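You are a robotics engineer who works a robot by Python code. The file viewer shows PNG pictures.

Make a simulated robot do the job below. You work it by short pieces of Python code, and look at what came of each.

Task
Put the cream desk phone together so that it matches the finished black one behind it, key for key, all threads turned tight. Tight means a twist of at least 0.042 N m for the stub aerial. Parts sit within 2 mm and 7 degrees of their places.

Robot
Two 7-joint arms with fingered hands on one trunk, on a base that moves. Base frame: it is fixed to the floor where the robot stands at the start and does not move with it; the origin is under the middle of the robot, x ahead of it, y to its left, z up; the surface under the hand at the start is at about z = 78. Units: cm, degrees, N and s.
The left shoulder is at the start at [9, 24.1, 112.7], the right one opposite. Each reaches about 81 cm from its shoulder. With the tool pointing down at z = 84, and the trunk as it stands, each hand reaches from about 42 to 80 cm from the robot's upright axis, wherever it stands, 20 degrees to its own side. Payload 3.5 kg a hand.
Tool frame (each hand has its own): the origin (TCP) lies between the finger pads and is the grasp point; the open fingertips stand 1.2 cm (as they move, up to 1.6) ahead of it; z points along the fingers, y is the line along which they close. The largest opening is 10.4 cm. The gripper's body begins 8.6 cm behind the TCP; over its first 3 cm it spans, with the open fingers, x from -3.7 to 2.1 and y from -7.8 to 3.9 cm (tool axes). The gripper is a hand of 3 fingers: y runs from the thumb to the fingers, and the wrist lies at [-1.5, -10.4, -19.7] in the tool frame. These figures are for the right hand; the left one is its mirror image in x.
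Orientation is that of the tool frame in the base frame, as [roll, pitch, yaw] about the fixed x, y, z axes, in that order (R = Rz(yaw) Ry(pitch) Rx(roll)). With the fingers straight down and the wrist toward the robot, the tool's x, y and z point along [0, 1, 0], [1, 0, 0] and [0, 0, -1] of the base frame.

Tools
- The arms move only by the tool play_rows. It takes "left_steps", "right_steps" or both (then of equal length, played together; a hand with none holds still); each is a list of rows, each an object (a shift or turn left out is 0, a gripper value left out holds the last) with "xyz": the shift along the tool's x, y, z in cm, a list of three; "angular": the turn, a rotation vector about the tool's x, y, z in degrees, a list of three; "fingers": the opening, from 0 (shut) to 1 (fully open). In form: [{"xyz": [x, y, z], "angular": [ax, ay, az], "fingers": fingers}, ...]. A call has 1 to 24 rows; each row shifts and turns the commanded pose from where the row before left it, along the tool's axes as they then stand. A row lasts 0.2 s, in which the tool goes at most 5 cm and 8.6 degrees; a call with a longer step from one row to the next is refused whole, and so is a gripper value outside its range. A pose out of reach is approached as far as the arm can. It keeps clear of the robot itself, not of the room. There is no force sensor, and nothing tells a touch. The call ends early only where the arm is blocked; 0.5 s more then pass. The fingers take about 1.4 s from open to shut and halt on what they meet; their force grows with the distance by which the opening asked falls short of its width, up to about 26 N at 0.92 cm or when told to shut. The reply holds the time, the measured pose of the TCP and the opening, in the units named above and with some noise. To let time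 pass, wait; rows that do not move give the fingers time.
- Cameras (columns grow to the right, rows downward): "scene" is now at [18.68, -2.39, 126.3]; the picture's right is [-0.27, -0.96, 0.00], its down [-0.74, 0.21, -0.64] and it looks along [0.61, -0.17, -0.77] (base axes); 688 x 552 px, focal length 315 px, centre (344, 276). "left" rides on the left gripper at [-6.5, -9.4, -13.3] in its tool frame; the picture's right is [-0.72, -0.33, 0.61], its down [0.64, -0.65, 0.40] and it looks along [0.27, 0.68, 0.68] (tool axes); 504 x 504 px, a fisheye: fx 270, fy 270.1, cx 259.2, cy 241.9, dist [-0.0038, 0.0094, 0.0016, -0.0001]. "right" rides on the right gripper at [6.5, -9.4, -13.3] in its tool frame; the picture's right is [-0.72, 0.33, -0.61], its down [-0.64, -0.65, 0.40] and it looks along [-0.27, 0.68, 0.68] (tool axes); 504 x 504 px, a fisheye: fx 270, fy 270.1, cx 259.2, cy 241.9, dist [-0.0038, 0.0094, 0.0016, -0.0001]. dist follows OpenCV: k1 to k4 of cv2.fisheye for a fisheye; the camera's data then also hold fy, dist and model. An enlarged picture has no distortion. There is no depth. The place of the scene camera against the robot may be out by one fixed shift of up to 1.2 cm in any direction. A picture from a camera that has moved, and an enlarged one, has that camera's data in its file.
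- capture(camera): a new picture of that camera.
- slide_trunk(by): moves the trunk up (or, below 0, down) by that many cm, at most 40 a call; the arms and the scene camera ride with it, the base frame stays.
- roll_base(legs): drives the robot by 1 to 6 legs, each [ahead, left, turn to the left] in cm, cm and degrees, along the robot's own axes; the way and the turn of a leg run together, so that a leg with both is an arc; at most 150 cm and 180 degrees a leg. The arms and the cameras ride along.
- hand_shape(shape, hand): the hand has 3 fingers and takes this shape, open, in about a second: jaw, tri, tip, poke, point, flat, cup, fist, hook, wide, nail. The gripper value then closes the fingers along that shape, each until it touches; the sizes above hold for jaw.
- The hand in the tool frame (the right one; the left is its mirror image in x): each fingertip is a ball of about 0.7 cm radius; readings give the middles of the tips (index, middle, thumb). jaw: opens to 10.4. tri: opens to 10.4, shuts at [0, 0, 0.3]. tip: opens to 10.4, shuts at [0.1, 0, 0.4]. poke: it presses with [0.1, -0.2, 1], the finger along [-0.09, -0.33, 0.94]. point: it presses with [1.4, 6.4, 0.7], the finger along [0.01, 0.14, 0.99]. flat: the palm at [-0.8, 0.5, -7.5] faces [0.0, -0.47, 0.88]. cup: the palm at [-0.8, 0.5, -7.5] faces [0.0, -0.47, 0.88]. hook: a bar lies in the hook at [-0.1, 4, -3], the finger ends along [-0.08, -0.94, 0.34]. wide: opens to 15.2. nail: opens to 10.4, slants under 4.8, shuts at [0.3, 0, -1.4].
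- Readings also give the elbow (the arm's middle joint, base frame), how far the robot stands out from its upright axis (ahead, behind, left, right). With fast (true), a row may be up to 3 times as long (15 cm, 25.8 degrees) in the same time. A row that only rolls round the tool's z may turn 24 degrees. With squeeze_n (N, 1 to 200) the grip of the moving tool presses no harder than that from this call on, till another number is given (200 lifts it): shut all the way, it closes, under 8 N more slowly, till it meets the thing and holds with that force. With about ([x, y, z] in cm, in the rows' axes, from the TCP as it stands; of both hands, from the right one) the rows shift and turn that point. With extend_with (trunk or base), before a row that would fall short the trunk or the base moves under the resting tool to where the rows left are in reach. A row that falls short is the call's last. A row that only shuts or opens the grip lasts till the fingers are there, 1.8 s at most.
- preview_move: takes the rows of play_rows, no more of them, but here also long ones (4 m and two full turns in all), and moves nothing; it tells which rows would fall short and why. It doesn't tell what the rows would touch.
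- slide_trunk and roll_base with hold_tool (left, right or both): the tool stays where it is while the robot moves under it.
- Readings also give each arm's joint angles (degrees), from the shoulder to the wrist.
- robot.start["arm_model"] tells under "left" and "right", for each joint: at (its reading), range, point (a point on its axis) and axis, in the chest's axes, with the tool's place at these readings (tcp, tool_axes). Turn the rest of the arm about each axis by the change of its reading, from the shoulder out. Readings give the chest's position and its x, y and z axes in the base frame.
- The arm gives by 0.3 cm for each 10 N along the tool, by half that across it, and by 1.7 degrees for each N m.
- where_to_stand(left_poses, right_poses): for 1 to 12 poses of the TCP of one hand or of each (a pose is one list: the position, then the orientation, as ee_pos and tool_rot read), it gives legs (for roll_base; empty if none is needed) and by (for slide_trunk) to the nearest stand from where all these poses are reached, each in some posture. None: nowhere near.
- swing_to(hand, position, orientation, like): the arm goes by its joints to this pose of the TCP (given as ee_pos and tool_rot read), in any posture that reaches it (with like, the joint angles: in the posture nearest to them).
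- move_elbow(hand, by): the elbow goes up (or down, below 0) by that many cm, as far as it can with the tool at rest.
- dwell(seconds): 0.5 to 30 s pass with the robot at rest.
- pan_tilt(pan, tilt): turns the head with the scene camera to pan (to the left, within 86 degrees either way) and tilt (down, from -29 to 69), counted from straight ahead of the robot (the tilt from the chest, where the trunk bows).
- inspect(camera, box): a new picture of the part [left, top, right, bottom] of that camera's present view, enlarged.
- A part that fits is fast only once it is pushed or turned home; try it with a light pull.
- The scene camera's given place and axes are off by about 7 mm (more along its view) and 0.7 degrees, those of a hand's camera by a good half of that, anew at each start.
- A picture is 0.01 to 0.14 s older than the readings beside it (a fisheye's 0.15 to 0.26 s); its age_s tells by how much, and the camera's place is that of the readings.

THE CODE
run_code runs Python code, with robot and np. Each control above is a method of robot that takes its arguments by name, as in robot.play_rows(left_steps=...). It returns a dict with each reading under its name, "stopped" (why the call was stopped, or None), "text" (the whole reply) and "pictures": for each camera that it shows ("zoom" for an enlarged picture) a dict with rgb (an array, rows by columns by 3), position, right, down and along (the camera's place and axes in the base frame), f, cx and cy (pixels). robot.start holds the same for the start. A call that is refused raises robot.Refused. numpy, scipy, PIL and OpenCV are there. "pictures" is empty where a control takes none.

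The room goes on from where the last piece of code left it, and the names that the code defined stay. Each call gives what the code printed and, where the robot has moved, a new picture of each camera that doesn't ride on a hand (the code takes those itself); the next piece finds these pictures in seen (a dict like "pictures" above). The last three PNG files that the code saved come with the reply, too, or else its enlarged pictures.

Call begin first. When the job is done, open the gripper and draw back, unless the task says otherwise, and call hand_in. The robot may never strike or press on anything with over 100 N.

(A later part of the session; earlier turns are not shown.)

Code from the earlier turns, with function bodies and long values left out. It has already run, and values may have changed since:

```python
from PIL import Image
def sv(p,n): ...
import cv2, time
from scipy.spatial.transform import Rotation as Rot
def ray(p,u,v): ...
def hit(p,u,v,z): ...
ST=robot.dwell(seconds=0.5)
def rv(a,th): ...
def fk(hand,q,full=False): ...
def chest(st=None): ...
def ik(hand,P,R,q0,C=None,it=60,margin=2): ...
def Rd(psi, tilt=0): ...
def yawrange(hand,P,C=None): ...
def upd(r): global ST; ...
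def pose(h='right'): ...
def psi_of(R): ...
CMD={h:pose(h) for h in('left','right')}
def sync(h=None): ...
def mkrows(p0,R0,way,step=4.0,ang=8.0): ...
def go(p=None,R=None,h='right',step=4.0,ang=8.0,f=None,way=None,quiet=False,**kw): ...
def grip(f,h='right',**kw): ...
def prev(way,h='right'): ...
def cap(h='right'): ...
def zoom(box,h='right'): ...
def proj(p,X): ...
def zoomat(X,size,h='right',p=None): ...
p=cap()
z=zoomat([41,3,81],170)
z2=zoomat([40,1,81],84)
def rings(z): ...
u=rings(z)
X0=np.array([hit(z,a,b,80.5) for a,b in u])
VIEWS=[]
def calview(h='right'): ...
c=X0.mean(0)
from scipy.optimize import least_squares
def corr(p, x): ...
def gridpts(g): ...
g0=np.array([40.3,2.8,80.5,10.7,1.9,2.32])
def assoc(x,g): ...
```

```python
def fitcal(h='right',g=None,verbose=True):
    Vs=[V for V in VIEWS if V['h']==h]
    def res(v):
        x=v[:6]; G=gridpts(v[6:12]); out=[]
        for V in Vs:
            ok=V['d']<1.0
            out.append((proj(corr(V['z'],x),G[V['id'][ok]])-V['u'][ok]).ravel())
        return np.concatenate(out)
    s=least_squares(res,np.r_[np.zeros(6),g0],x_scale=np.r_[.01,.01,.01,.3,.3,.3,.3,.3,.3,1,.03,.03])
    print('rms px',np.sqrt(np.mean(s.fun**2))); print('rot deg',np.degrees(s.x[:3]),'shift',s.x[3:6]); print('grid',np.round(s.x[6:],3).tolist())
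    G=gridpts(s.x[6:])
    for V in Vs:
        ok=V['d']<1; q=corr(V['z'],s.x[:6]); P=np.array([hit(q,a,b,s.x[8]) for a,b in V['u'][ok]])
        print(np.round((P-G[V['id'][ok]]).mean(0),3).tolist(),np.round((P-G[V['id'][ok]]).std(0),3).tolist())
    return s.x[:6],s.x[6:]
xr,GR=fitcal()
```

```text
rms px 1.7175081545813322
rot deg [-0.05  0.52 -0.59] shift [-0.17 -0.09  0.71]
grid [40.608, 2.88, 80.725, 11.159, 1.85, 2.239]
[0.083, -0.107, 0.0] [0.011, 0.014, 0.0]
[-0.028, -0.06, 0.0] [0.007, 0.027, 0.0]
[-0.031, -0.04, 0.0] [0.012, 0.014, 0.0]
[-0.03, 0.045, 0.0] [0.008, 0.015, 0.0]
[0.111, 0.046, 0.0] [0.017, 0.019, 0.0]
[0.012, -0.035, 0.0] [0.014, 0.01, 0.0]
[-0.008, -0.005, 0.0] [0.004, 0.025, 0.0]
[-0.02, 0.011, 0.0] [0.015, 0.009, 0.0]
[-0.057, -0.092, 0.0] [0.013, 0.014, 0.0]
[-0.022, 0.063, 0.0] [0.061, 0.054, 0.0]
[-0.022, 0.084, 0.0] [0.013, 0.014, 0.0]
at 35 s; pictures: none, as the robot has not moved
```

```python
def chk():
    p=cap(); z=zoomat(X0.mean(0),170,'right',p); u=rings(z); q=corr(z,xr); G=gridpts(GR)
    P=np.array([hit(q,a,b,GR[2]) for a,b in u]); d=np.linalg.norm(P[:,None]-G[None],axis=2); ok=d.min(1)<0.8
    e=(P-G[d.argmin(1)])[ok]
    print(np.round(e.mean(0),3).tolist(),np.round(e.std(0),3).tolist(),ST['right_ee_pos'],ST['right_tool_rot'],z['position'].tolist())
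chk()
upd(robot.dwell(seconds=1)); chk()
go(c+np.array((0,3,8)),Rd(102)); chk(); upd(robot.dwell(seconds=0.5)); chk(); upd(robot.dwell(seconds=1)); chk()
go(c+np.array((3,2,8)),Rd(12)); chk(); upd(robot.dwell(seconds=0.5)); chk(); upd(robot.dwell(seconds=1)); chk()
go(c+np.array((3.3,2,8)),Rd(12)); chk(); upd(robot.dwell(seconds=0.5)); chk()
go(c+np.array((3,2,8)),Rd(12)); chk(); upd(robot.dwell(seconds=0.5)); chk()
Image.new('RGB',(8,8)).save('a.png')
```

```text
[-0.022, 0.085, 0.0] [0.013, 0.014, 0.0] [37.27, 5.96, 93.69] [179.9, 0.3, -168.1] [32.73, -4.61, 106.91]
[0.004, 0.049, 0.0] [0.015, 0.017, 0.0] [37.27, 5.97, 93.66] [179.9, 0.2, -168.0] [32.74, -4.6, 106.89]
right at [40.34  5.99 88.43] psi 102.0 err [ 0.13  0.01 -0.07] [ 0.14 -0.17  0.  ] gap 1.37
[0.164, 0.169, 0.0] [0.01, 0.009, 0.0] [40.34, 5.99, 88.43] [179.9, 0.2, -168.0] [35.95, -4.4, 101.81]
[0.094, 0.152, 0.0] [0.01, 0.012, 0.0] [40.31, 5.97, 88.43] [179.9, 0.2, -168.0] [35.9, -4.42, 101.81]
[0.095, 0.145, 0.0] [0.01, 0.012, 0.0] [40.31, 5.96, 88.44] [179.9, 0.2, -168.0] [35.9, -4.43, 101.82]
right at [43.15  5.11 88.74] psi 11.9 err [-0.06  0.13  0.24] [ 0.31 -0.04 -0.1 ] gap 1.37
[0.074, -0.095, 0.0] [0.009, 0.022, 0.0] [43.15, 5.11, 88.74] [179.9, -0.3, 101.9] [32.65, 9.31, 101.94]
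[0.115, -0.09, 0.0] [0.009, 0.019, 0.0] [43.16, 5.11, 88.73] [179.9, -0.3, 102.0] [32.65, 9.3, 101.93]
[0.1, -0.086, 0.0] [0.01, 0.02, 0.0] [43.16, 5.1, 88.74] [179.9, -0.3, 102.0] [32.65, 9.29, 101.93]
right at [43.55  4.97 88.66] psi 12.0 err [ 0.04 -0.01  0.16] [ 0.22 -0.06 -0.  ] gap 1.37
[0.144, 0.208, 0.0] [0.008, 0.018, 0.0] [43.55, 4.97, 88.66] [179.9, -0.2, 102.0] [32.86, 9.54, 101.94]
[-0.006, 0.159, 0.0] [0.01, 0.019, 0.0] [43.54, 4.98, 88.66] [179.9, -0.3, 102.1] [32.85, 9.55, 101.94]
right at [43.29  5.06 88.56] psi 12.0 err [0.08 0.08 0.06] [ 0.31 -0.04 -0.  ] gap 1.37
[-0.162, -0.069, 0.0] [0.012, 0.018, 0.0] [43.29, 5.06, 88.56] [179.9, -0.3, 102.0] [32.61, 9.31, 101.79]
[-0.045, -0.058, 0.0] [0.011, 0.019, 0.0] [43.29, 5.06, 88.55] [179.9, -0.3, 102.0] [32.61, 9.32, 101.78]
at 45 s; pictures: scene, a.png
```

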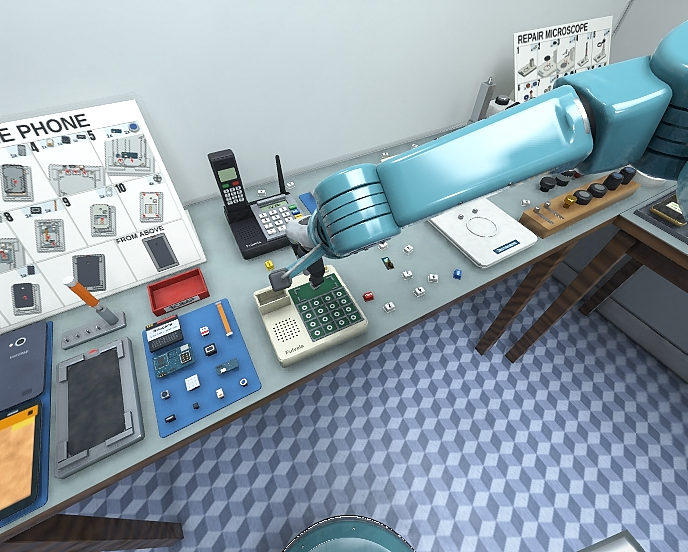

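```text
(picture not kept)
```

```python
def settle(t=0.5): upd(robot.dwell(seconds=t))
VIEWS=[]
def calview(h='right'):
    settle(0.6)
    p=cap(h); z=zoomat(X0.mean(0),170,h,p); u=rings(z)
    VIEWS.append(dict(z=z,u=u,pose=pose(h),cmd=CMD[h],h=h,q=ST[h+'_joint angles']))
for psi,tl,off in [(12,0,(3,2,7)),(12,0,(0,6,11)),(12,0,(6,6,7)),(12,0,(3,3,17)),(12,-20,(3,2,10)),(12,15,(3,4,10)),(-30,0,(4,1,8)),(-78,0,(3,-3,7)),(-78,0,(2,-2,14)),(-20,0,(3,2,15)),(12,0,(4,4,6)),(55,0,(2,3,9)),(102,0,(0,4,7)),(102,0,(-2,3,14)),(140,0,(-3,2,9)),(102,0,(-1,5,6)),(60,-15,(2,4,8)),(12,0,(3,2,7))]:
    go(c+np.array(off),Rd(psi,tl),quiet=True); calview()
print([len(V['u']) for V in VIEWS])
assoc(xr,GR); xr,GR=fitcal()
# nominal mount
ms=[];mr=[]
for V in VIEWS:
    P,R=V['pose']; z=V['z']; ms.append(R.T@(z['position']-P)); mr.append(R.T@np.array([z['right'],z['down'],z['along']]).T)
print(np.mean(ms,0),np.std(ms,0)); print(np.round(np.mean(mr,0),4).tolist())
Image.new('RGB',(8,8)).save('a.png')
```

```text
[14, 15, 14, 16, 13, 15, 11, 16, 16, 16, 14, 16, 16, 16, 16, 16, 16, 13]
[ 0.04 -0.01  0.  ] 0.06939107770238306
[-0.07  0.07  0.  ] 0.1124434566965911
[ 0.05 -0.11  0.  ] 0.1729194294758358
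[-0.05 -0.08  0.  ] 0.1288425333504455
[ 0.08 -0.    0.  ] 0.10422488266125342
[-0.03 -0.11  0.  ] 0.14652838740973614
[-0.04 -0.08  0.  ] 0.11829184570096367
[-0.08 -0.08  0.  ] 0.13842128808216628
[-0.09  0.01  0.  ] 0.11533206497627972
[-0.03 -0.1   0.  ] 0.1370497767570544
[ 0.02 -0.16  0.  ] 0.2077779018786061
[-0.03 -0.12  0.  ] 0.1464114188945424
[ 0.06 -0.03  0.  ] 0.0859481835986596
[-0.04  0.02  0.  ] 0.06530456775532839
[0.04 0.07 0.  ] 0.12513843051992724
[-0.02 -0.08  0.  ] 0.1068113936984857
[0.16 0.   0.  ] 0.19096466739000928
[0.07 0.02 0.  ] 0.09938493423206349
rms px 1.3062055650755553
rot deg [-0.26  0.88 -0.1 ] shift [-0.07 -0.26  0.51]
grid [40.583, 2.852, 81.021, 10.223, 1.849, 2.25]
[0.044, 0.047, 0.0] [0.006, 0.006, 0.0]
[-0.098, 0.102, 0.0] [0.007, 0.006, 0.0]
[0.011, -0.001, 0.0] [0.014, 0.015, 0.0]
[-0.019, -0.004, 0.0] [0.004, 0.002, 0.0]
[-0.031, 0.085, 0.0] [0.004, 0.008, 0.0]
[0.045, -0.054, 0.0] [0.008, 0.006, 0.0]
[-0.023, -0.013, 0.0] [0.003, 0.005, 0.0]
[-0.015, -0.023, 0.0] [0.009, 0.004, 0.0]
[-0.029, 0.029, 0.0] [0.009, 0.006, 0.0]
[0.003, -0.044, 0.0] [0.004, 0.003, 0.0]
[-0.006, -0.09, 0.0] [0.006, 0.006, 0.0]
[-0.044, -0.065, 0.0] [0.005, 0.014, 0.0]
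[0.033, -0.004, 0.0] [0.005, 0.008, 0.0]
[-0.069, 0.043, 0.0] [0.005, 0.012, 0.0]
[0.024, 0.063, 0.0] [0.009, 0.003, 0.0]
[-0.057, -0.069, 0.0] [0.006, 0.006, 0.0]
[0.067, -0.007, 0.0] [0.012, 0.003, 0.0]
[0.072, 0.084, 0.0] [0.011, 0.008, 0.0]
[  6.53  -9.48 -13.28] [0.09 0.06 0.08]
[[-0.7195, -0.6405, -0.2684], [0.3259, -0.6527, 0.6839], [-0.6133, 0.4046, 0.6784]]
at 83 s; pictures: scene, a.png
```

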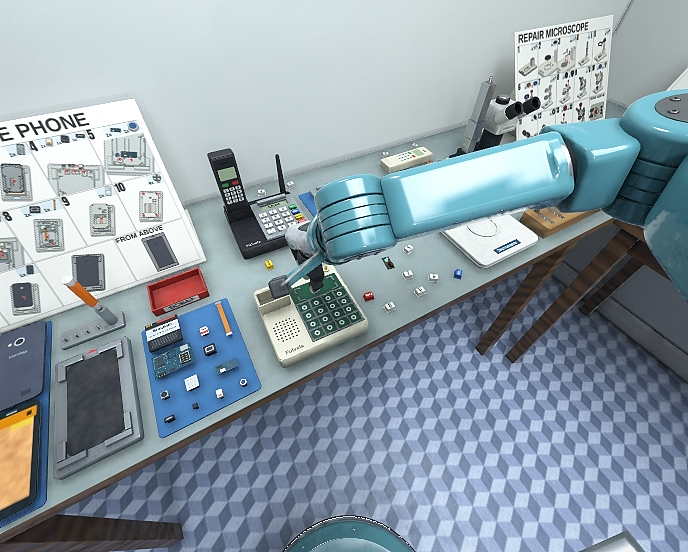

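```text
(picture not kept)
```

```python
M0R=np.mean(mr,0); U,_,Vt=np.linalg.svd(M0R); M0R=U@Vt; M0t=np.mean(ms,0)
def camfrom(z,P,R,MR,Mt):
    q=dict(z); q['position']=P+R@Mt; q['right'],q['down'],q['along']=(R@MR).T; return q
def fit2(key,sp=0.05,sa=0.1,free=True):
    n=len(VIEWS)
    def parts(v):
        MR=M0R@Rot.from_rotvec(np.radians(v[:3])).as_matrix(); Mt=M0t+v[3:6]; g=np.r_[v[6:10],1.85,2.25]
        return MR,Mt,g,v[10:].reshape(n,6)
    def res(v):
        MR,Mt,g,pe=parts(v); G=gridpts(g); out=[]
        for V,e in zip(VIEWS,pe):
            P,R=V[key]; ok=V['d']<1
            q=camfrom(V['z'],P+e[:3],Rot.from_rotvec(np.radians(e[3:])).as_matrix()@R,MR,Mt)
            out.append((proj(q,G[V['id'][ok]])-V['u'][ok]).ravel()/0.1); out.append(e/np.r_[sp,sp,sp,sa,sa,sa])
        return np.concatenate(out)
    s=least_squares(res,np.r_[np.zeros(6),GR[:4],np.zeros(6*n)])
    MR,Mt,g,pe=parts(s.x)
    cov=np.linalg.inv(s.jac.T@s.jac); print(key,'rot',s.x[:3],'shift',s.x[3:6],'grid',g,'chi',np.sqrt(np.mean(s.fun**2)),'\nsd',np.sqrt(np.diag(cov))[:10]); print('pe std',np.round(pe.std(0),3).tolist())
    return MR,Mt,g,pe
A=fit2('cmd'); print(A[3]); B=fit2('pose',0.07,0.1)
print(np.array([np.r_[V['pose'][0]-V['cmd'][0],np.degrees(Rot.from_matrix(V['pose'][1]@V['cmd'][1].T).as_rotvec())] for V in VIEWS]))
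```

```text
cmd rot [ 0.13  0.55 -0.12] shift [-0.09  0.51  0.48] grid [40.65  2.87 80.7  10.67  1.85  2.25] chi 0.805100045323469 
sd [0.13 0.09 0.14 0.03 0.03 0.1  0.02 0.01 0.1  0.21]
pe std [0.087, 0.055, 0.056, 0.108, 0.093, 0.077]
[[ 0.02  0.02 -0.06  0.    0.17  0.09]
 [-0.17 -0.02  0.    0.12  0.15  0.1 ]
 [ 0.03 -0.05  0.02 -0.1  -0.05  0.09]
 [ 0.16  0.02  0.05 -0.11 -0.08  0.06]
 [ 0.09 -0.11 -0.07 -0.01  0.18 -0.11]
 [ 0.01  0.09 -0.02  0.03 -0.05 -0.01]
 [-0.01 -0.06  0.01 -0.09 -0.05 -0.05]
 [-0.11 -0.06 -0.02 -0.    0.03  0.  ]
 [ 0.17  0.02 -0.11  0.04 -0.15  0.04]
 [-0.01 -0.01  0.01 -0.15  0.02 -0.15]
 [-0.1  -0.02  0.03  0.08  0.03 -0.03]
 [-0.09  0.01 -0.01  0.09  0.09 -0.17]
 [-0.04 -0.01  0.15  0.03  0.14  0.05]
 [ 0.03  0.05  0.07  0.06  0.07  0.04]
 [ 0.02  0.07 -0.01  0.21 -0.04  0.03]
 [ 0.07 -0.02 -0.05  0.21  0.08  0.03]
 [-0.04 -0.04  0.03 -0.07  0.06 -0.05]
 [-0.05  0.11 -0.03 -0.18  0.12  0.05]]
pose rot [-0.02  0.48 -0.14] shift [-0.06  0.5   0.28] grid [40.63  2.88 80.94 10.55  1.85  2.25] chi 0.7321173372219721 
sd [0.14 0.1  0.15 0.03 0.04 0.14 0.02 0.02 0.14 0.22]
pe std [0.048, 0.048, 0.057, 0.087, 0.091, 0.066]
[[ 0.    0.02 -0.03  0.22 -0.06  0.1 ]
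 [-0.15 -0.04  0.09  0.22 -0.06  0.1 ]
 [ 0.05 -0.09 -0.02  0.16 -0.27 -0.  ]
 [ 0.18 -0.02  0.09  0.16 -0.27 -0.  ]
 [ 0.21 -0.12 -0.01  0.18  0.14 -0.2 ]
 [ 0.02  0.12  0.11  0.26 -0.25 -0.  ]
 [ 0.   -0.03  0.13 -0.15 -0.26 -0.1 ]
 [-0.06 -0.04  0.1  -0.06  0.29 -0.2 ]
 [ 0.23 -0.06 -0.03 -0.02  0.1  -0.1 ]
 [ 0.1  -0.18  0.16 -0.07 -0.19 -0.2 ]
 [-0.11 -0.04  0.12  0.24 -0.15 -0.1 ]
 [-0.16  0.07  0.04  0.25 -0.17 -0.2 ]
 [-0.08  0.04  0.16  0.    0.   -0.1 ]
 [ 0.05  0.17  0.18  0.    0.   -0.1 ]
 [-0.04  0.2   0.09  0.36 -0.04 -0.2 ]
 [ 0.04  0.07 -0.06  0.41 -0.02 -0.1 ]
 [ 0.06  0.06  0.01  0.04 -0.14 -0.1 ]
 [ 0.08  0.07  0.08  0.02 -0.1   0.1 ]]
at 83 s; pictures: none, as the robot has not moved
```

```python
MOUNT={'right':(B[0],B[1])}; GR=B[2].copy(); GR[2]=80.88; MOUNT['right']=(B[0],B[1]+np.array([0,0,0.06]))
def fix(z,h='right'):
    if h not in MOUNT: return z
    P,R=pose(h); q=camfrom(z,P,R,*MOUNT[h]); q['tp']=(P,R); return q
def fish(h='right'): return fix(cap(h),h)
FISH=dict(f=270.,fy=270.1,cx=259.2,cy=241.9,dist=np.array([-0.0038,0.0094,0.0016,-0.0001]),rgb=np.zeros((504,504,3),np.uint8))
def look(X,size=84,h='right'):
    if h=='scene': return zoomat(X,size,'scene')
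    p=fix(FISH,h) if h in MOUNT else cap(h)
    return fix(zoomat(X,size,h,p),h)
def ortho(q,c,yaw=0,half=2.0,n=500):
    # top view of plane z=c[2]; picture up = heading yaw
    a=np.radians(yaw); fw=np.array([np.cos(a),np.sin(a),0]); rt=np.array([np.sin(a),-np.cos(a),0])
    s=(np.arange(n)-(n-1)/2)*2*half/n
    X=np.array(c,float)+s[None,:,None]*rt-s[:,None,None]*fw
    uv=proj(q,X.reshape(-1,3)).reshape(n,n,2).astype(np.float32)
    return cv2.remap(q['rgb'],uv[...,0]+PO,uv[...,1]+PO,cv2.INTER_CUBIC)
PO=0.0
def tri(obs):
    A_=np.zeros((3,3)); b=np.zeros(3)
    for q,u,v in obs:
        o,d=ray(q,u,v); M=np.eye(3)-np.outer(d,d); A_+=M; b+=M@o
    X=np.linalg.solve(A_,b)
    return X,[float(np.round(np.linalg.norm(np.cross(X-ray(q,u,v)[0],ray(q,u,v)[1])),3)) for q,u,v in obs]
def up(im,k=2): return cv2.resize(im,None,fx=k,fy=k,interpolation=cv2.INTER_CUBIC)
def svi(im,n): Image.fromarray(np.ascontiguousarray(im)).save(n)
K2=np.array([39.7,-7.2,78.6])
go(K2+np.array([3,0,6]),Rd(12)); settle(); qa=look(K2,60); sv(qa,'a.png')
go(K2+np.array([0,3,6]),Rd(102)); settle(); qb=look(K2,60); sv(qb,'b.png')
go(K2+np.array([0,-3,6]),Rd(-70)); settle(); qc=look(K2,60); sv(qc,'c.png')
```

```text
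right at [42.55 -6.83 84.52] psi 12.1 err [-0.15  0.37 -0.08] [ 0.02 -0.1   0.1 ] gap 1.37
right at [39.67 -4.26 84.57] psi 101.7 err [-0.03 -0.06 -0.03] [ 0.04 -0.2  -0.3 ] gap 1.37
right at [ 39.69 -10.19  84.49] psi -70.3 err [-0.01  0.01 -0.11] [ 0.13 -0.06 -0.3 ] gap 1.37
at 93 s; pictures: scene, a.png, b.png, c.png
```

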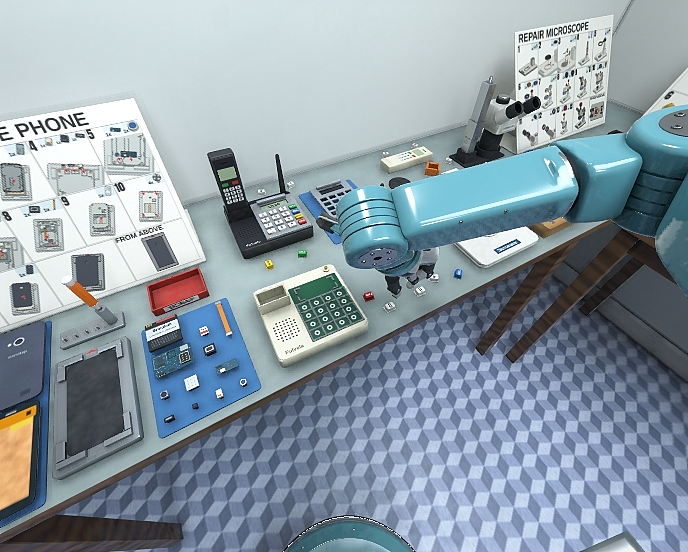

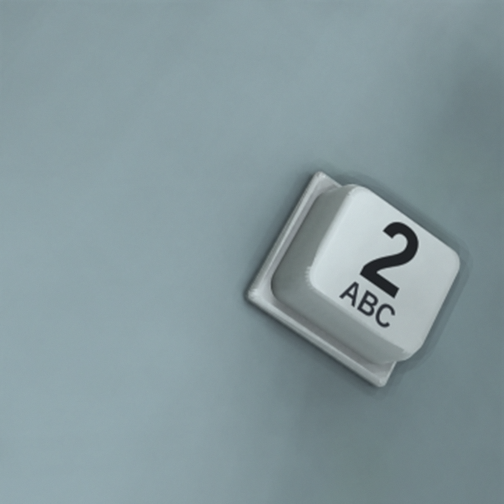

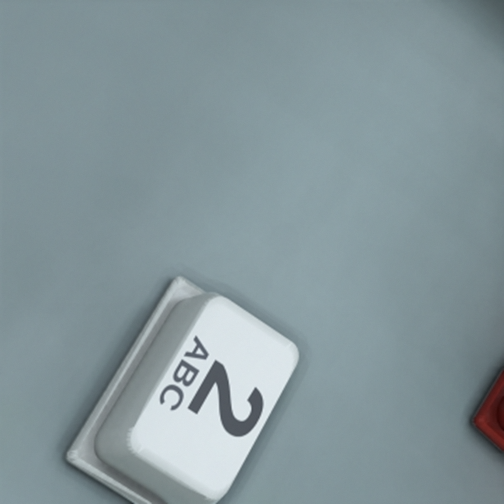

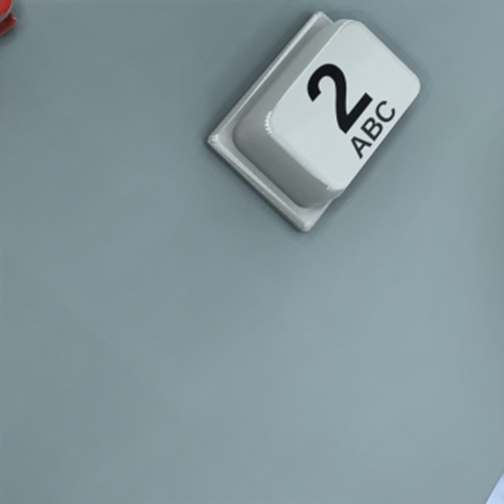

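```python
T,e=tri([(qa,394,297),(qb,258,394) if 0 else (qb,193,411),(qc,373,99)]); print('2 foot right',T,e)
F,e=tri([(qa,319,173),(qc,320,13)] ); print(F,e)
for nm,ob in dict(FL=[(qa,248,299),(qb,180,277),(qc,305,232)],FR=[(qa,382,386),(qb,67,461)],BL=[(qa,319,172),(qc,208,142)]).items():
    print(nm,*tri(ob))
ims=[ortho(q,T,0,1.6,400) for q in (qa,qb,qc)]
ims2=[ortho(q,[T[0],T[1],78.1],0,1.6,400) for q in (qa,qb,qc)]
svi(np.vstack([np.hstack(ims),np.hstack(ims2)]),'a.png')
```

```text
2 foot right [40.17 -8.83 78.68] [0.089, 0.116, 0.096]
[40.88 -7.96 78.86] [0.864, 0.864]
FL [39.4  -7.79 77.77] [0.064, 0.098, 0.076]
FR [39.9  -9.66 77.47] [0.02, 0.02]
BL [40.78 -7.39 78.01] [0.028, 0.028]
at 93 s; pictures: a.png
```

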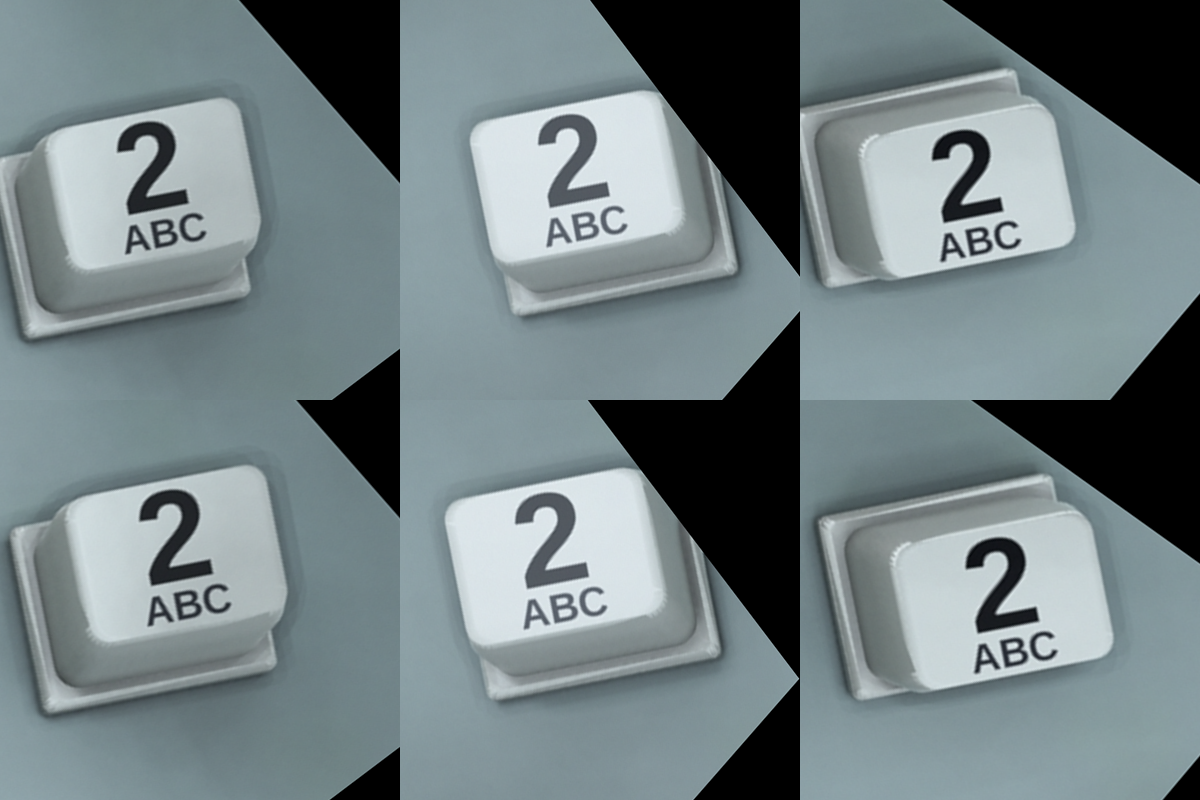

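```python
way=[([42,-8,100],Rd(-70)),([42,-8,100],Rd(10)),([42,0,105],Rd(90)),([42,5,120],Rd(90))]
prev(way)
go(way=way)
upd(robot.pan_tilt(pan=-8,tilt=12))
settle()
print(ST['right_fingertips'],ST['right_finger_gap'])
s1=zoomat(pose()[0]+[0,0,1.5],92,'scene'); sv(s1,'a.png'); t1=(pose(),ST['right_fingertips'])
upd(robot.hand_shape(shape='nail',hand='right')); grip(0.12); settle()
s2=zoomat(pose()[0]+[0,0,1.5],92,'scene'); sv(s2,'b.png'); t2=(pose(),ST['right_fingertips'])
grip(0.0); settle()
s3=zoomat(pose()[0]+[0,0,1.5],92,'scene'); sv(s3,'c.png'); t3=(pose(),ST['right_fingertips'])
print(s3['f'],s3['position'])
```

```text
every row is in reach
right fingertips at the last pose, as now bent (base frame): [[41.9, 6.5, 119.6], [42.8, 4.6, 124.7], [41.9, 3.4, 119.7]]
right at [ 41.92   4.95 119.81] psi 89.8 err [-0.08 -0.05 -0.19] [ 0.1 -0.2 -0.2] gap 1.37
[[0.01, 1.51, 0.43], [-0.88, -0.45, -4.64], [0.06, -1.61, 0.35]] 1.37
gap 1.35 [[0.24, 1.26, -1.4], [-0.88, -0.45, -4.64], [0.35, -1.39, -1.47]]
gap 0.02 [[0.61, 0.33, -1.35], [-0.91, -0.4, -4.85], [0.27, -0.7, -1.47]]
1885.0 [ 13.25  10.61 133.6 ]
at 108 s; pictures: scene, a.png, b.png, c.png
```

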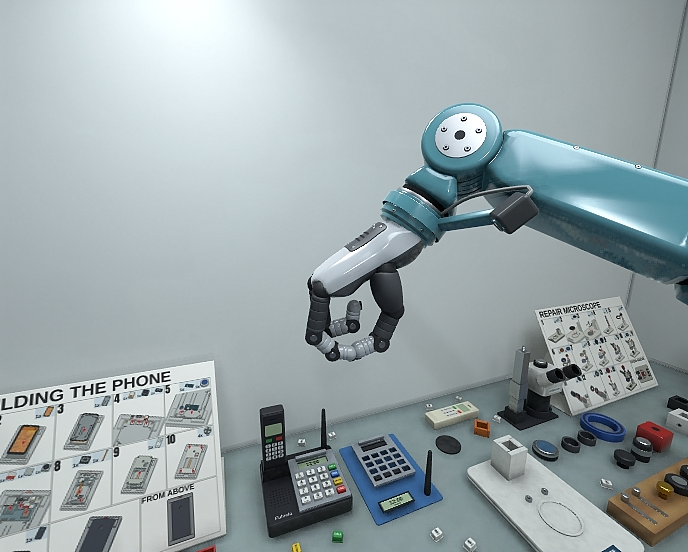

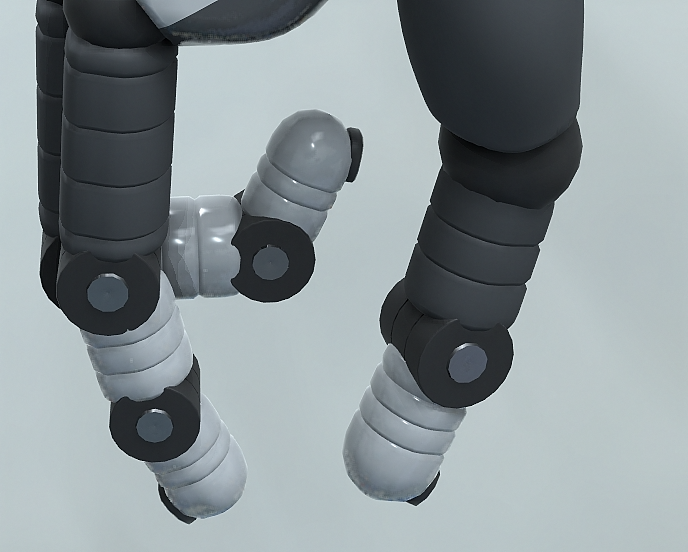

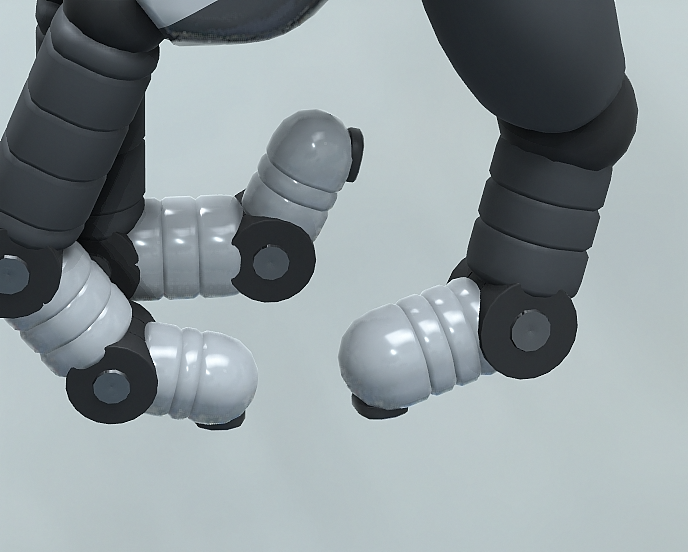

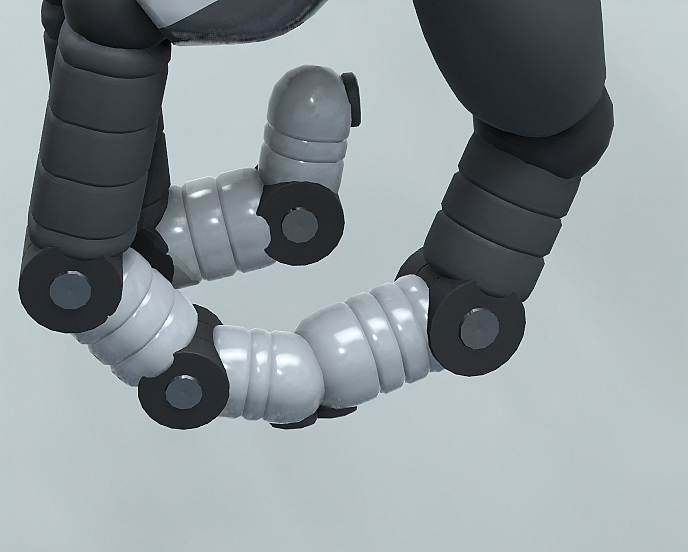

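```python
upd(robot.hand_shape(shape='tip',hand='right')); grip(0.2)
upd(robot.pan_tilt(pan=-15,tilt=48))
PH=GR[3]; C0=GR[:3].copy()
def ph(f,r,z=0): # phone frame: f ahead, r to the right, z above the board
    a=np.radians(PH); return C0+np.array([np.cos(a)*f+np.sin(a)*r,np.sin(a)*f-np.cos(a)*r,z])
def toph(X):
    a=np.radians(PH); d=np.array(X)-C0; return np.array([np.cos(a)*d[0]+np.sin(a)*d[1],np.sin(a)*d[0]-np.cos(a)*d[1],d[2]])
def pnpfix(q,verbose=True):
    # move the camera so that the seen rings fall on the grid
    u=rings(q); G=gridpts(GR)
    if len(u)==0: return q
    P=np.array([hit(q,a,b,GR[2]) for a,b in u]); d=np.linalg.norm(P[:,None]-G[None],axis=2); ok=d.min(1)<0.7; id_=d.argmin(1)[ok]; u=u[ok]
    if ok.sum()==0: return q
    def mk(e):
        q2=dict(q); Rr=Rot.from_rotvec(np.radians(e[3:])).as_matrix(); P0=q['tp'][0]
        q2['position']=P0+e[:3]+Rr@(q['position']-P0)
        for k in('right','down','along'): q2[k]=Rr@q[k]
        q2['tp']=(P0+e[:3],Rr@q['tp'][1]); return q2
    s=least_squares(lambda e:np.r_[(proj(mk(e),G[id_])-u).ravel()/(0.15*q['f']/560),e/np.r_[.1,.1,.1,.15,.15,.15]],np.zeros(6))
    if verbose: print('pnp n',ok.sum(),s.x)
    return mk(s.x)
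go(way=[(ph(6,1,14),Rd(100)),(ph(9,-1,9),Rd(100))]); settle()
q1=pnpfix(look(ph(4,0),170))
go(ph(11,1,10),Rd(10)); settle()
q2=pnpfix(look(ph(4,-2),170))
go(ph(6,5,10),Rd(-70)); settle()
q3=pnpfix(look(ph(4,-2),170))
sv(q1,'a.png'); sv(q2,'b.png'); sv(q3,'c.png')
```

```text
gap 2.03 [[-0.04, 1.58, 0.39], [-0.88, -0.4, -4.66], [-0.01, -1.78, 0.29]]
right at [49.25  5.52 89.87] psi 99.9 err [-0.05  0.01 -0.01] [ 0.15 -0.28 -0.1 ] gap 2.24
pnp n 16 [-0.05  0.03  0.04  0.09  0.14 -0.14]
right at [51.54  3.94 90.82] psi 9.9 err [-0.09  0.03 -0.06] [ 0.13 -0.18 -0.1 ] gap 2.24
pnp n 16 [-0.01  0.03  0.01 -0.11 -0.01 -0.01]
right at [47.44 -1.01 90.82] psi -70.2 err [-0.01 -0.07 -0.06] [-0.03 -0.22 -0.2 ] gap 2.24
pnp n 16 [-0.17 -0.02  0.1  -0.06 -0.11 -0.09]
at 124 s; pictures: scene, a.png, b.png, c.png
```

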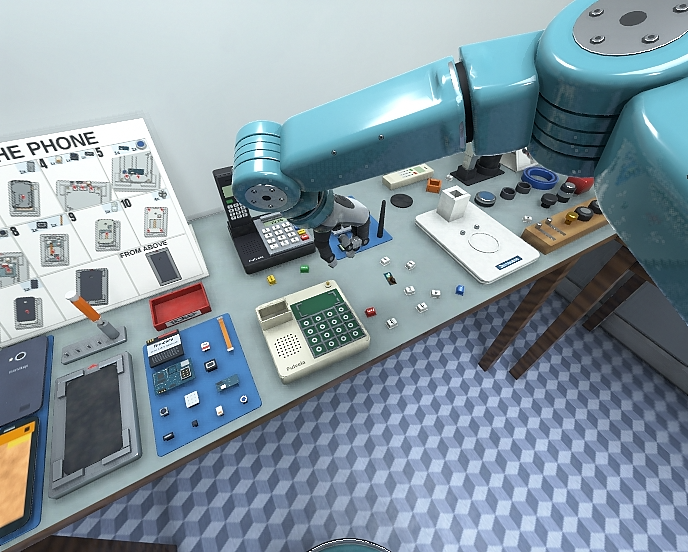

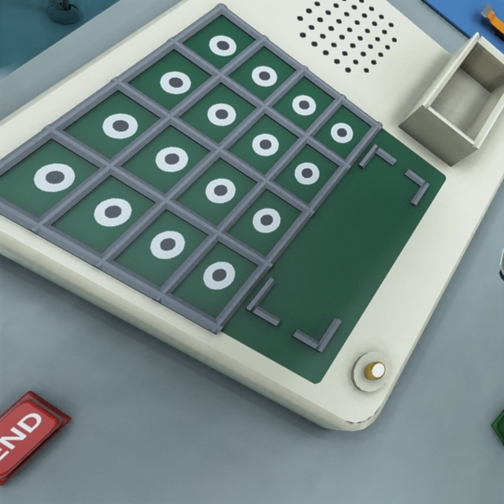

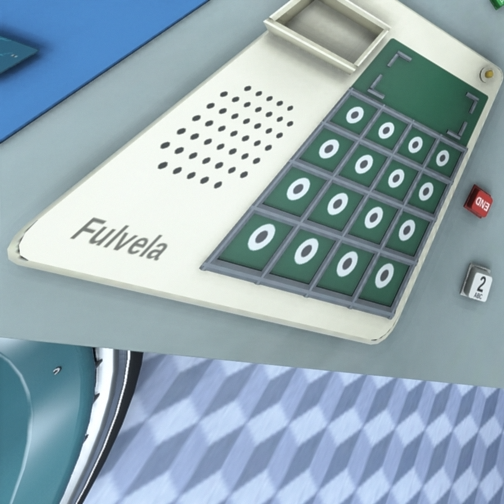

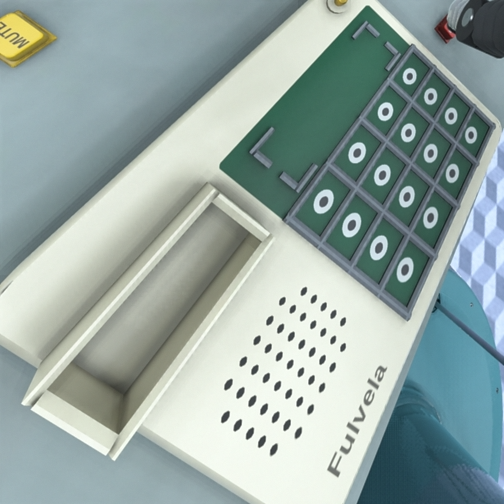

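```python
def grid_overlay(im,c_f,c_r,half,step=1.0,col=(255,0,0)):
    im=im.copy(); n=im.shape[0]; k=n/(2*half)
    for v in np.arange(np.ceil((c_r-half)/step)*step,c_r+half,step):
        x=int(round((v-c_r)*k+(n-1)/2)); cv2.line(im,(x,0),(x,8),col,1); cv2.putText(im,'%g'%round(v,2),(x-6,20),0,0.35,col,1)
    for v in np.arange(np.ceil((c_f-half)/step)*step,c_f+half,step):
        y=int(round(-(v-c_f)*k+(n-1)/2)); cv2.line(im,(0,y),(8,y),col,1); cv2.putText(im,'%g'%round(v,2),(10,y+4),0,0.35,col,1)
    return im
svi(grid_overlay(ortho(q1,ph(3,0),PH,8,960),3,0,8),'a.png')
svi(grid_overlay(ortho(q2,ph(3,0),PH,8,960),3,0,8),'b.png')
for nm,ob in dict(crFR=[(q1,399,124),(q2,355,72),(q3,275,237)],crBR=[(q1,449,167),(q2,391,31),(q3,211,183)],crFL=[(q1,477,35),(q2,263,22),(q3,114,460)],stud=[(q1,376,371),(q2,490,73)],gFL=[(q1,222,5),(q2,201,268),(q3,408,319)]).items():
    X,e=tri(ob); print(nm,toph(X),e)
```

```text
crFR [ 4.33 -5.04  1.02] [0.258, 0.273, 0.375]
crBR [ 7.56 -5.04  0.47] [0.202, 0.295, 0.191]
crFL [  4.49 -10.48   2.51] [0.105, 0.053, 0.067]
stud [9.06 3.6  0.7 ] [0.024, 0.024]
gFL [-3.95 -4.63  0.25] [0.052, 0.039, 0.017]
at 124 s; pictures: a.png, b.png
```

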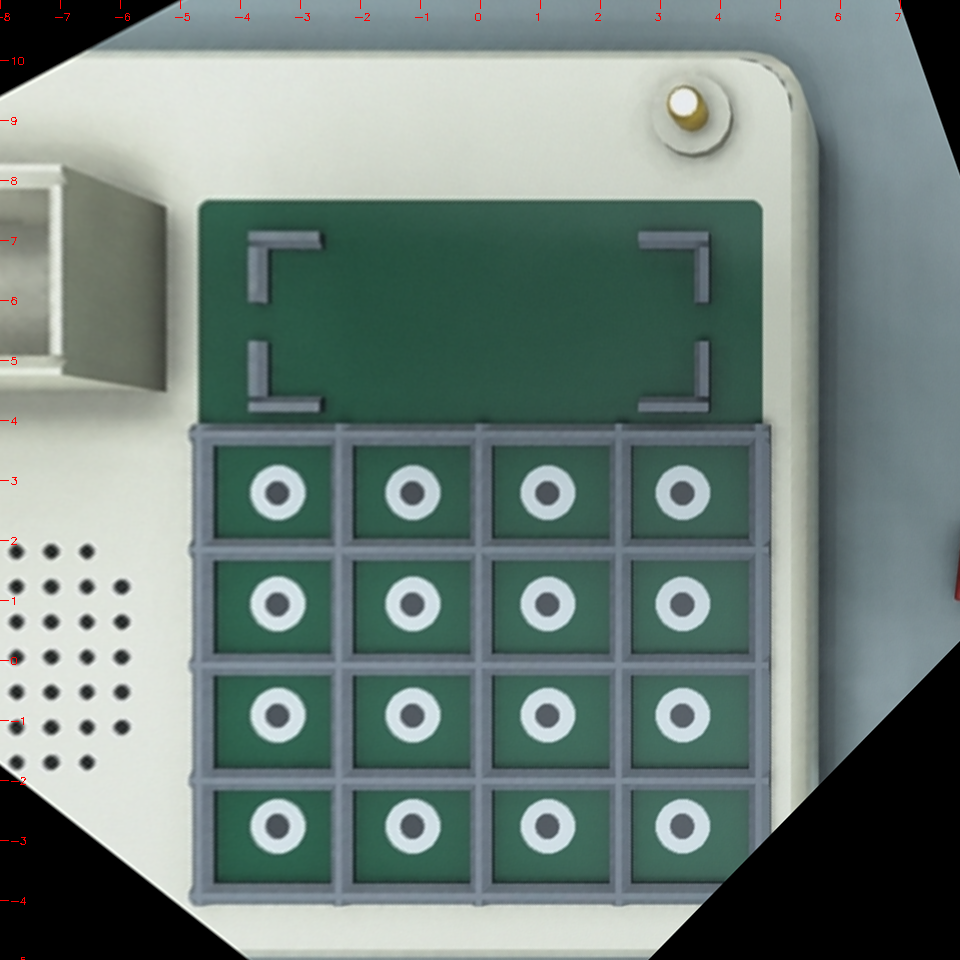

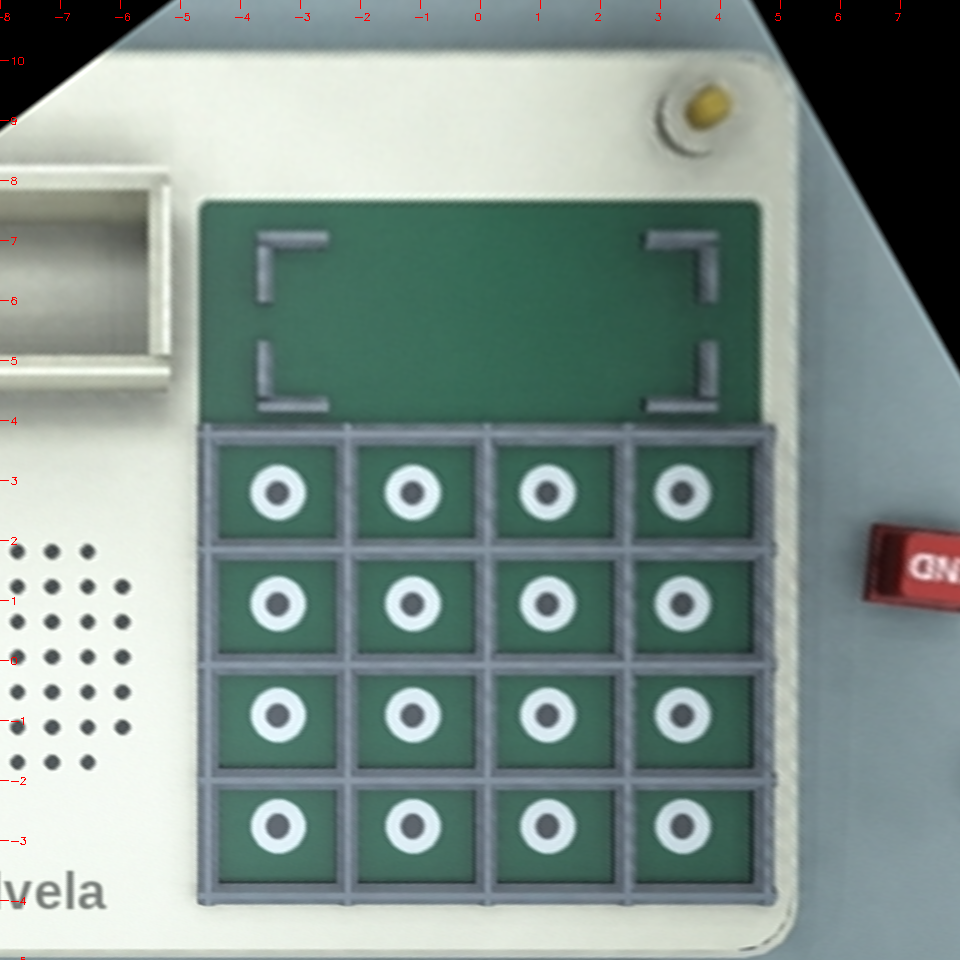

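```python
C0=ph(-0.06,0.085)
def cell(i,j,z=0): return ph((1.5-i)*1.907,(j-1.5)*2.31,z)
K2=np.array([40.3,-8.5,78.7])
KV=[]
for psi in (-70,-30,10,55,100,145,100,10):
    R=Rd(psi); go(K2+R@np.array([0,1.5,-3.5]),R,quiet=True); settle(0.6); KV.append(look(K2,60))
svi(np.vstack([np.hstack([ortho(q,K2,10.5,1.5,300) for q in KV[:4]]),np.hstack([ortho(q,K2,10.5,1.5,300) for q in KV[4:]])]),'a.png')
```

```text
at 142 s; pictures: scene, a.png
```

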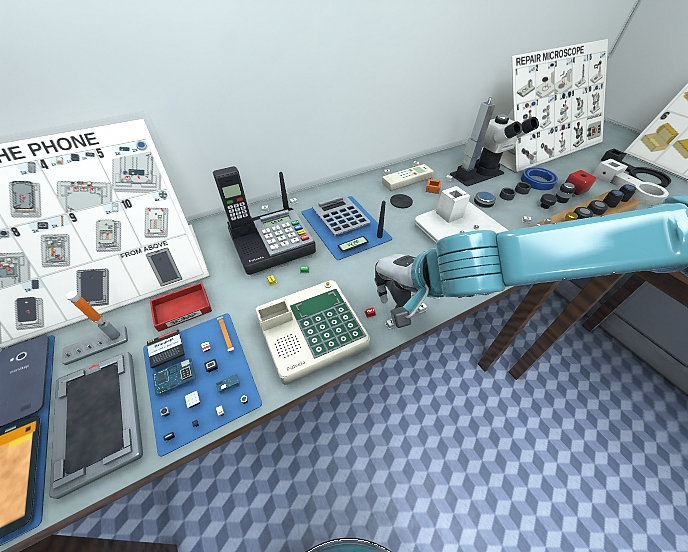

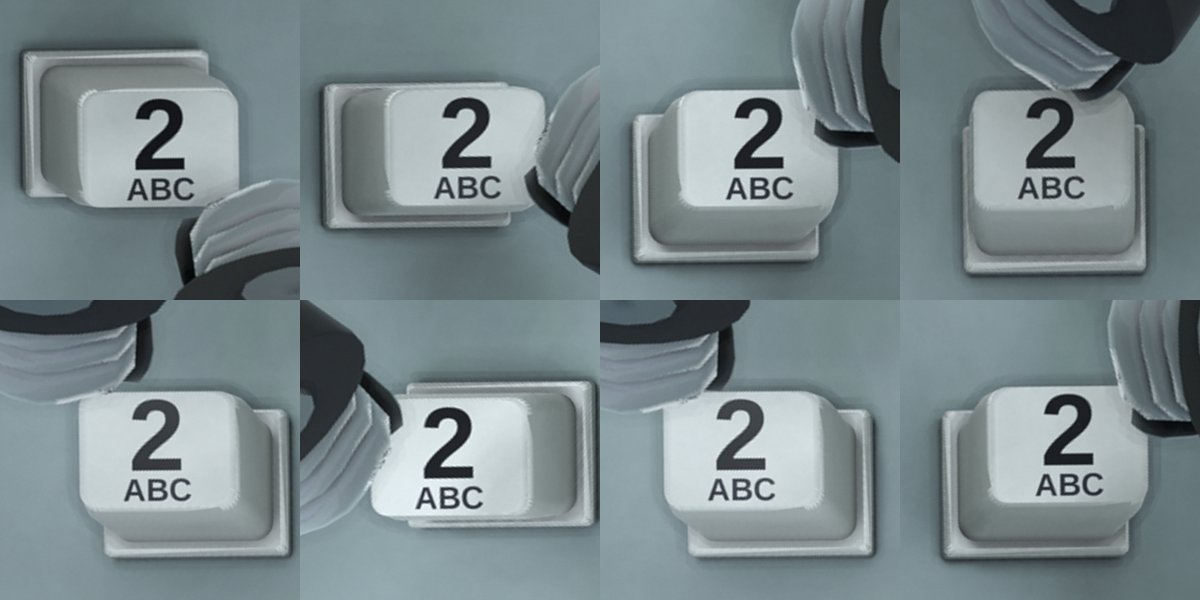

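```python
def o2uv(q,c,yaw,half,n,x,y):
    a=np.radians(yaw); fw=np.array([np.cos(a),np.sin(a),0]); rt=np.array([np.sin(a),-np.cos(a),0])
    X=np.array(c)+((x-(n-1)/2)*rt-(y-(n-1)/2)*fw)*2*half/n
    return (q,*proj(q,X)[0])
def T_(l): return tri([o2uv(KV[i],K2,10.5,1.5,300,x,y) for i,x,y in l])
print('foot',T_([(0,185,169),(1,191,168),(2,184,168),(3,175,168),(4,181,170),(5,173,178),(6,165,170),(7,194,165)]))
# near (bottom) outlines of the flange
for i,(l,r_,t,b) in enumerate([(21,209,48,198),(21,210,81,229),(30,220,113,264),(61,248,124,276),(103,293,107,258),(107,300,79,229),(86,276,108,259),(39,229,110,261)]):
    q=KV[i]; foot=[(185,169),(191,168),(184,168),(175,168),(181,170),(173,178),(165,170),(194,165)][i]
    cam=toph(q['position'])-toph(K2)
    print(i,'cam',cam,'flange centre - foot',((l+r_)/2-foot[0])/100,-((t+b)/2-foot[1])/100)
A_=[];b_=[]
for i,(l,r_,t,b) in enumerate([(21,209,48,198),(21,210,81,229),(30,220,113,264),(61,248,124,276),(103,293,107,258),(107,300,79,229),(86,276,108,259),(39,229,110,261)]):
    q=KV[i]; foot=[(185,169),(191,168),(184,168),(175,168),(181,170),(173,178),(165,170),(194,165)][i]
    cam=toph(q['position'])-toph(K2)
    A_+= [[1,0,cam[1]/(cam[2]+0.9)],[0,1,cam[0]/(cam[2]+0.9)]]; b_+=[((l+r_)/2-foot[0])/100,-((t+b)/2-foot[1])/100]
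print(np.linalg.lstsq(np.array(A_),np.array(b_),rcond=None)[:2])
```

```text
foot (array([40.13, -8.84, 78.83]), [0.076, 0.045, 0.015, 0.054, 0.061, 0.046, 0.093, 0.079])
0 cam [ 5.03 -8.42 16.3 ] flange centre - foot -0.7 0.46
1 cam [-1.47 -9.66 16.33] flange centre - foot -0.755 0.13
2 cam [-7.6  -6.5  16.24] flange centre - foot -0.59 -0.205
3 cam [-9.93  0.58 16.27] flange centre - foot -0.205 -0.32
4 cam [-6.61  7.54 16.3 ] flange centre - foot 0.17 -0.125
5 cam [ 0.53  9.97 16.36] flange centre - foot 0.305 0.24
6 cam [-6.61  7.32 16.28] flange centre - foot 0.16 -0.135
7 cam [-7.45 -6.46 16.39] flange centre - foot -0.6 -0.205
(array([-0.24,  0.21,  0.93]), array([0.]))
at 142 s; pictures: none, as the robot has not moved
```

```python
def tool2w(x,h='right'):
    P,R=pose(h); return P+R@np.array(x,float)
def draw_sphere(im,q,X,r,col=(255,0,0),k=1):
    d=X-q['position']; d/=np.linalg.norm(d); a=np.cross(d,[0,0,1.]); a/=np.linalg.norm(a); b=np.cross(d,a)
    t=np.linspace(0,2*np.pi,40); uv=proj(q,X+r*(np.outer(np.cos(t),a)+np.outer(np.sin(t),b)))
    cv2.polylines(im,[np.round(uv*k*16).astype(np.int32)],True,col,1,cv2.LINE_AA,4)
go(K2+np.array([0,0,6]),Rd(10))
ims=[]
for f in (0.28,0.2,0.15,0.11,0.2,0.11):
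    grip(f); settle()
    q=look(tool2w([0,0,0.3]),84); im=q['rgb'].copy()
    ft=ST['right_fingertips']; draw_sphere(im,q,tool2w(ft[0]),0.7); draw_sphere(im,q,tool2w(ft[2]),0.78); ims.append(im)
svi(np.hstack([ims[1],ims[3]]),'a.png')
```

```text
right at [40.31 -8.68 84.46] psi 10.0 err [ 0.01 -0.18 -0.24] [-0.08 -0.12  0.  ] gap 2.24
gap 3.05 [[0.01, 2.23, 0.41], [-0.88, -0.4, -4.66], [-0.05, -2.21, 0.3]]
gap 2.04 [[0.0, 1.61, 0.38], [-1.02, -0.45, -4.8], [0.09, -1.78, 0.32]]
gap 1.5 [[0.0, 1.51, 0.47], [-0.88, -0.45, -4.64], [-0.07, -1.59, 0.28]]
gap 1.05 [[0.14, 0.54, 0.21], [-0.95, -0.33, -5.0], [0.09, -0.75, 0.14]]
gap 1.87 [[0.0, 1.66, 0.34], [-0.82, -0.48, -4.72], [-0.01, -1.72, 0.29]]
gap 0.85 [[-0.02, 1.25, 0.39], [-0.82, -0.48, -4.72], [-0.03, -1.41, 0.28]]
at 152 s; pictures: scene, a.png
```

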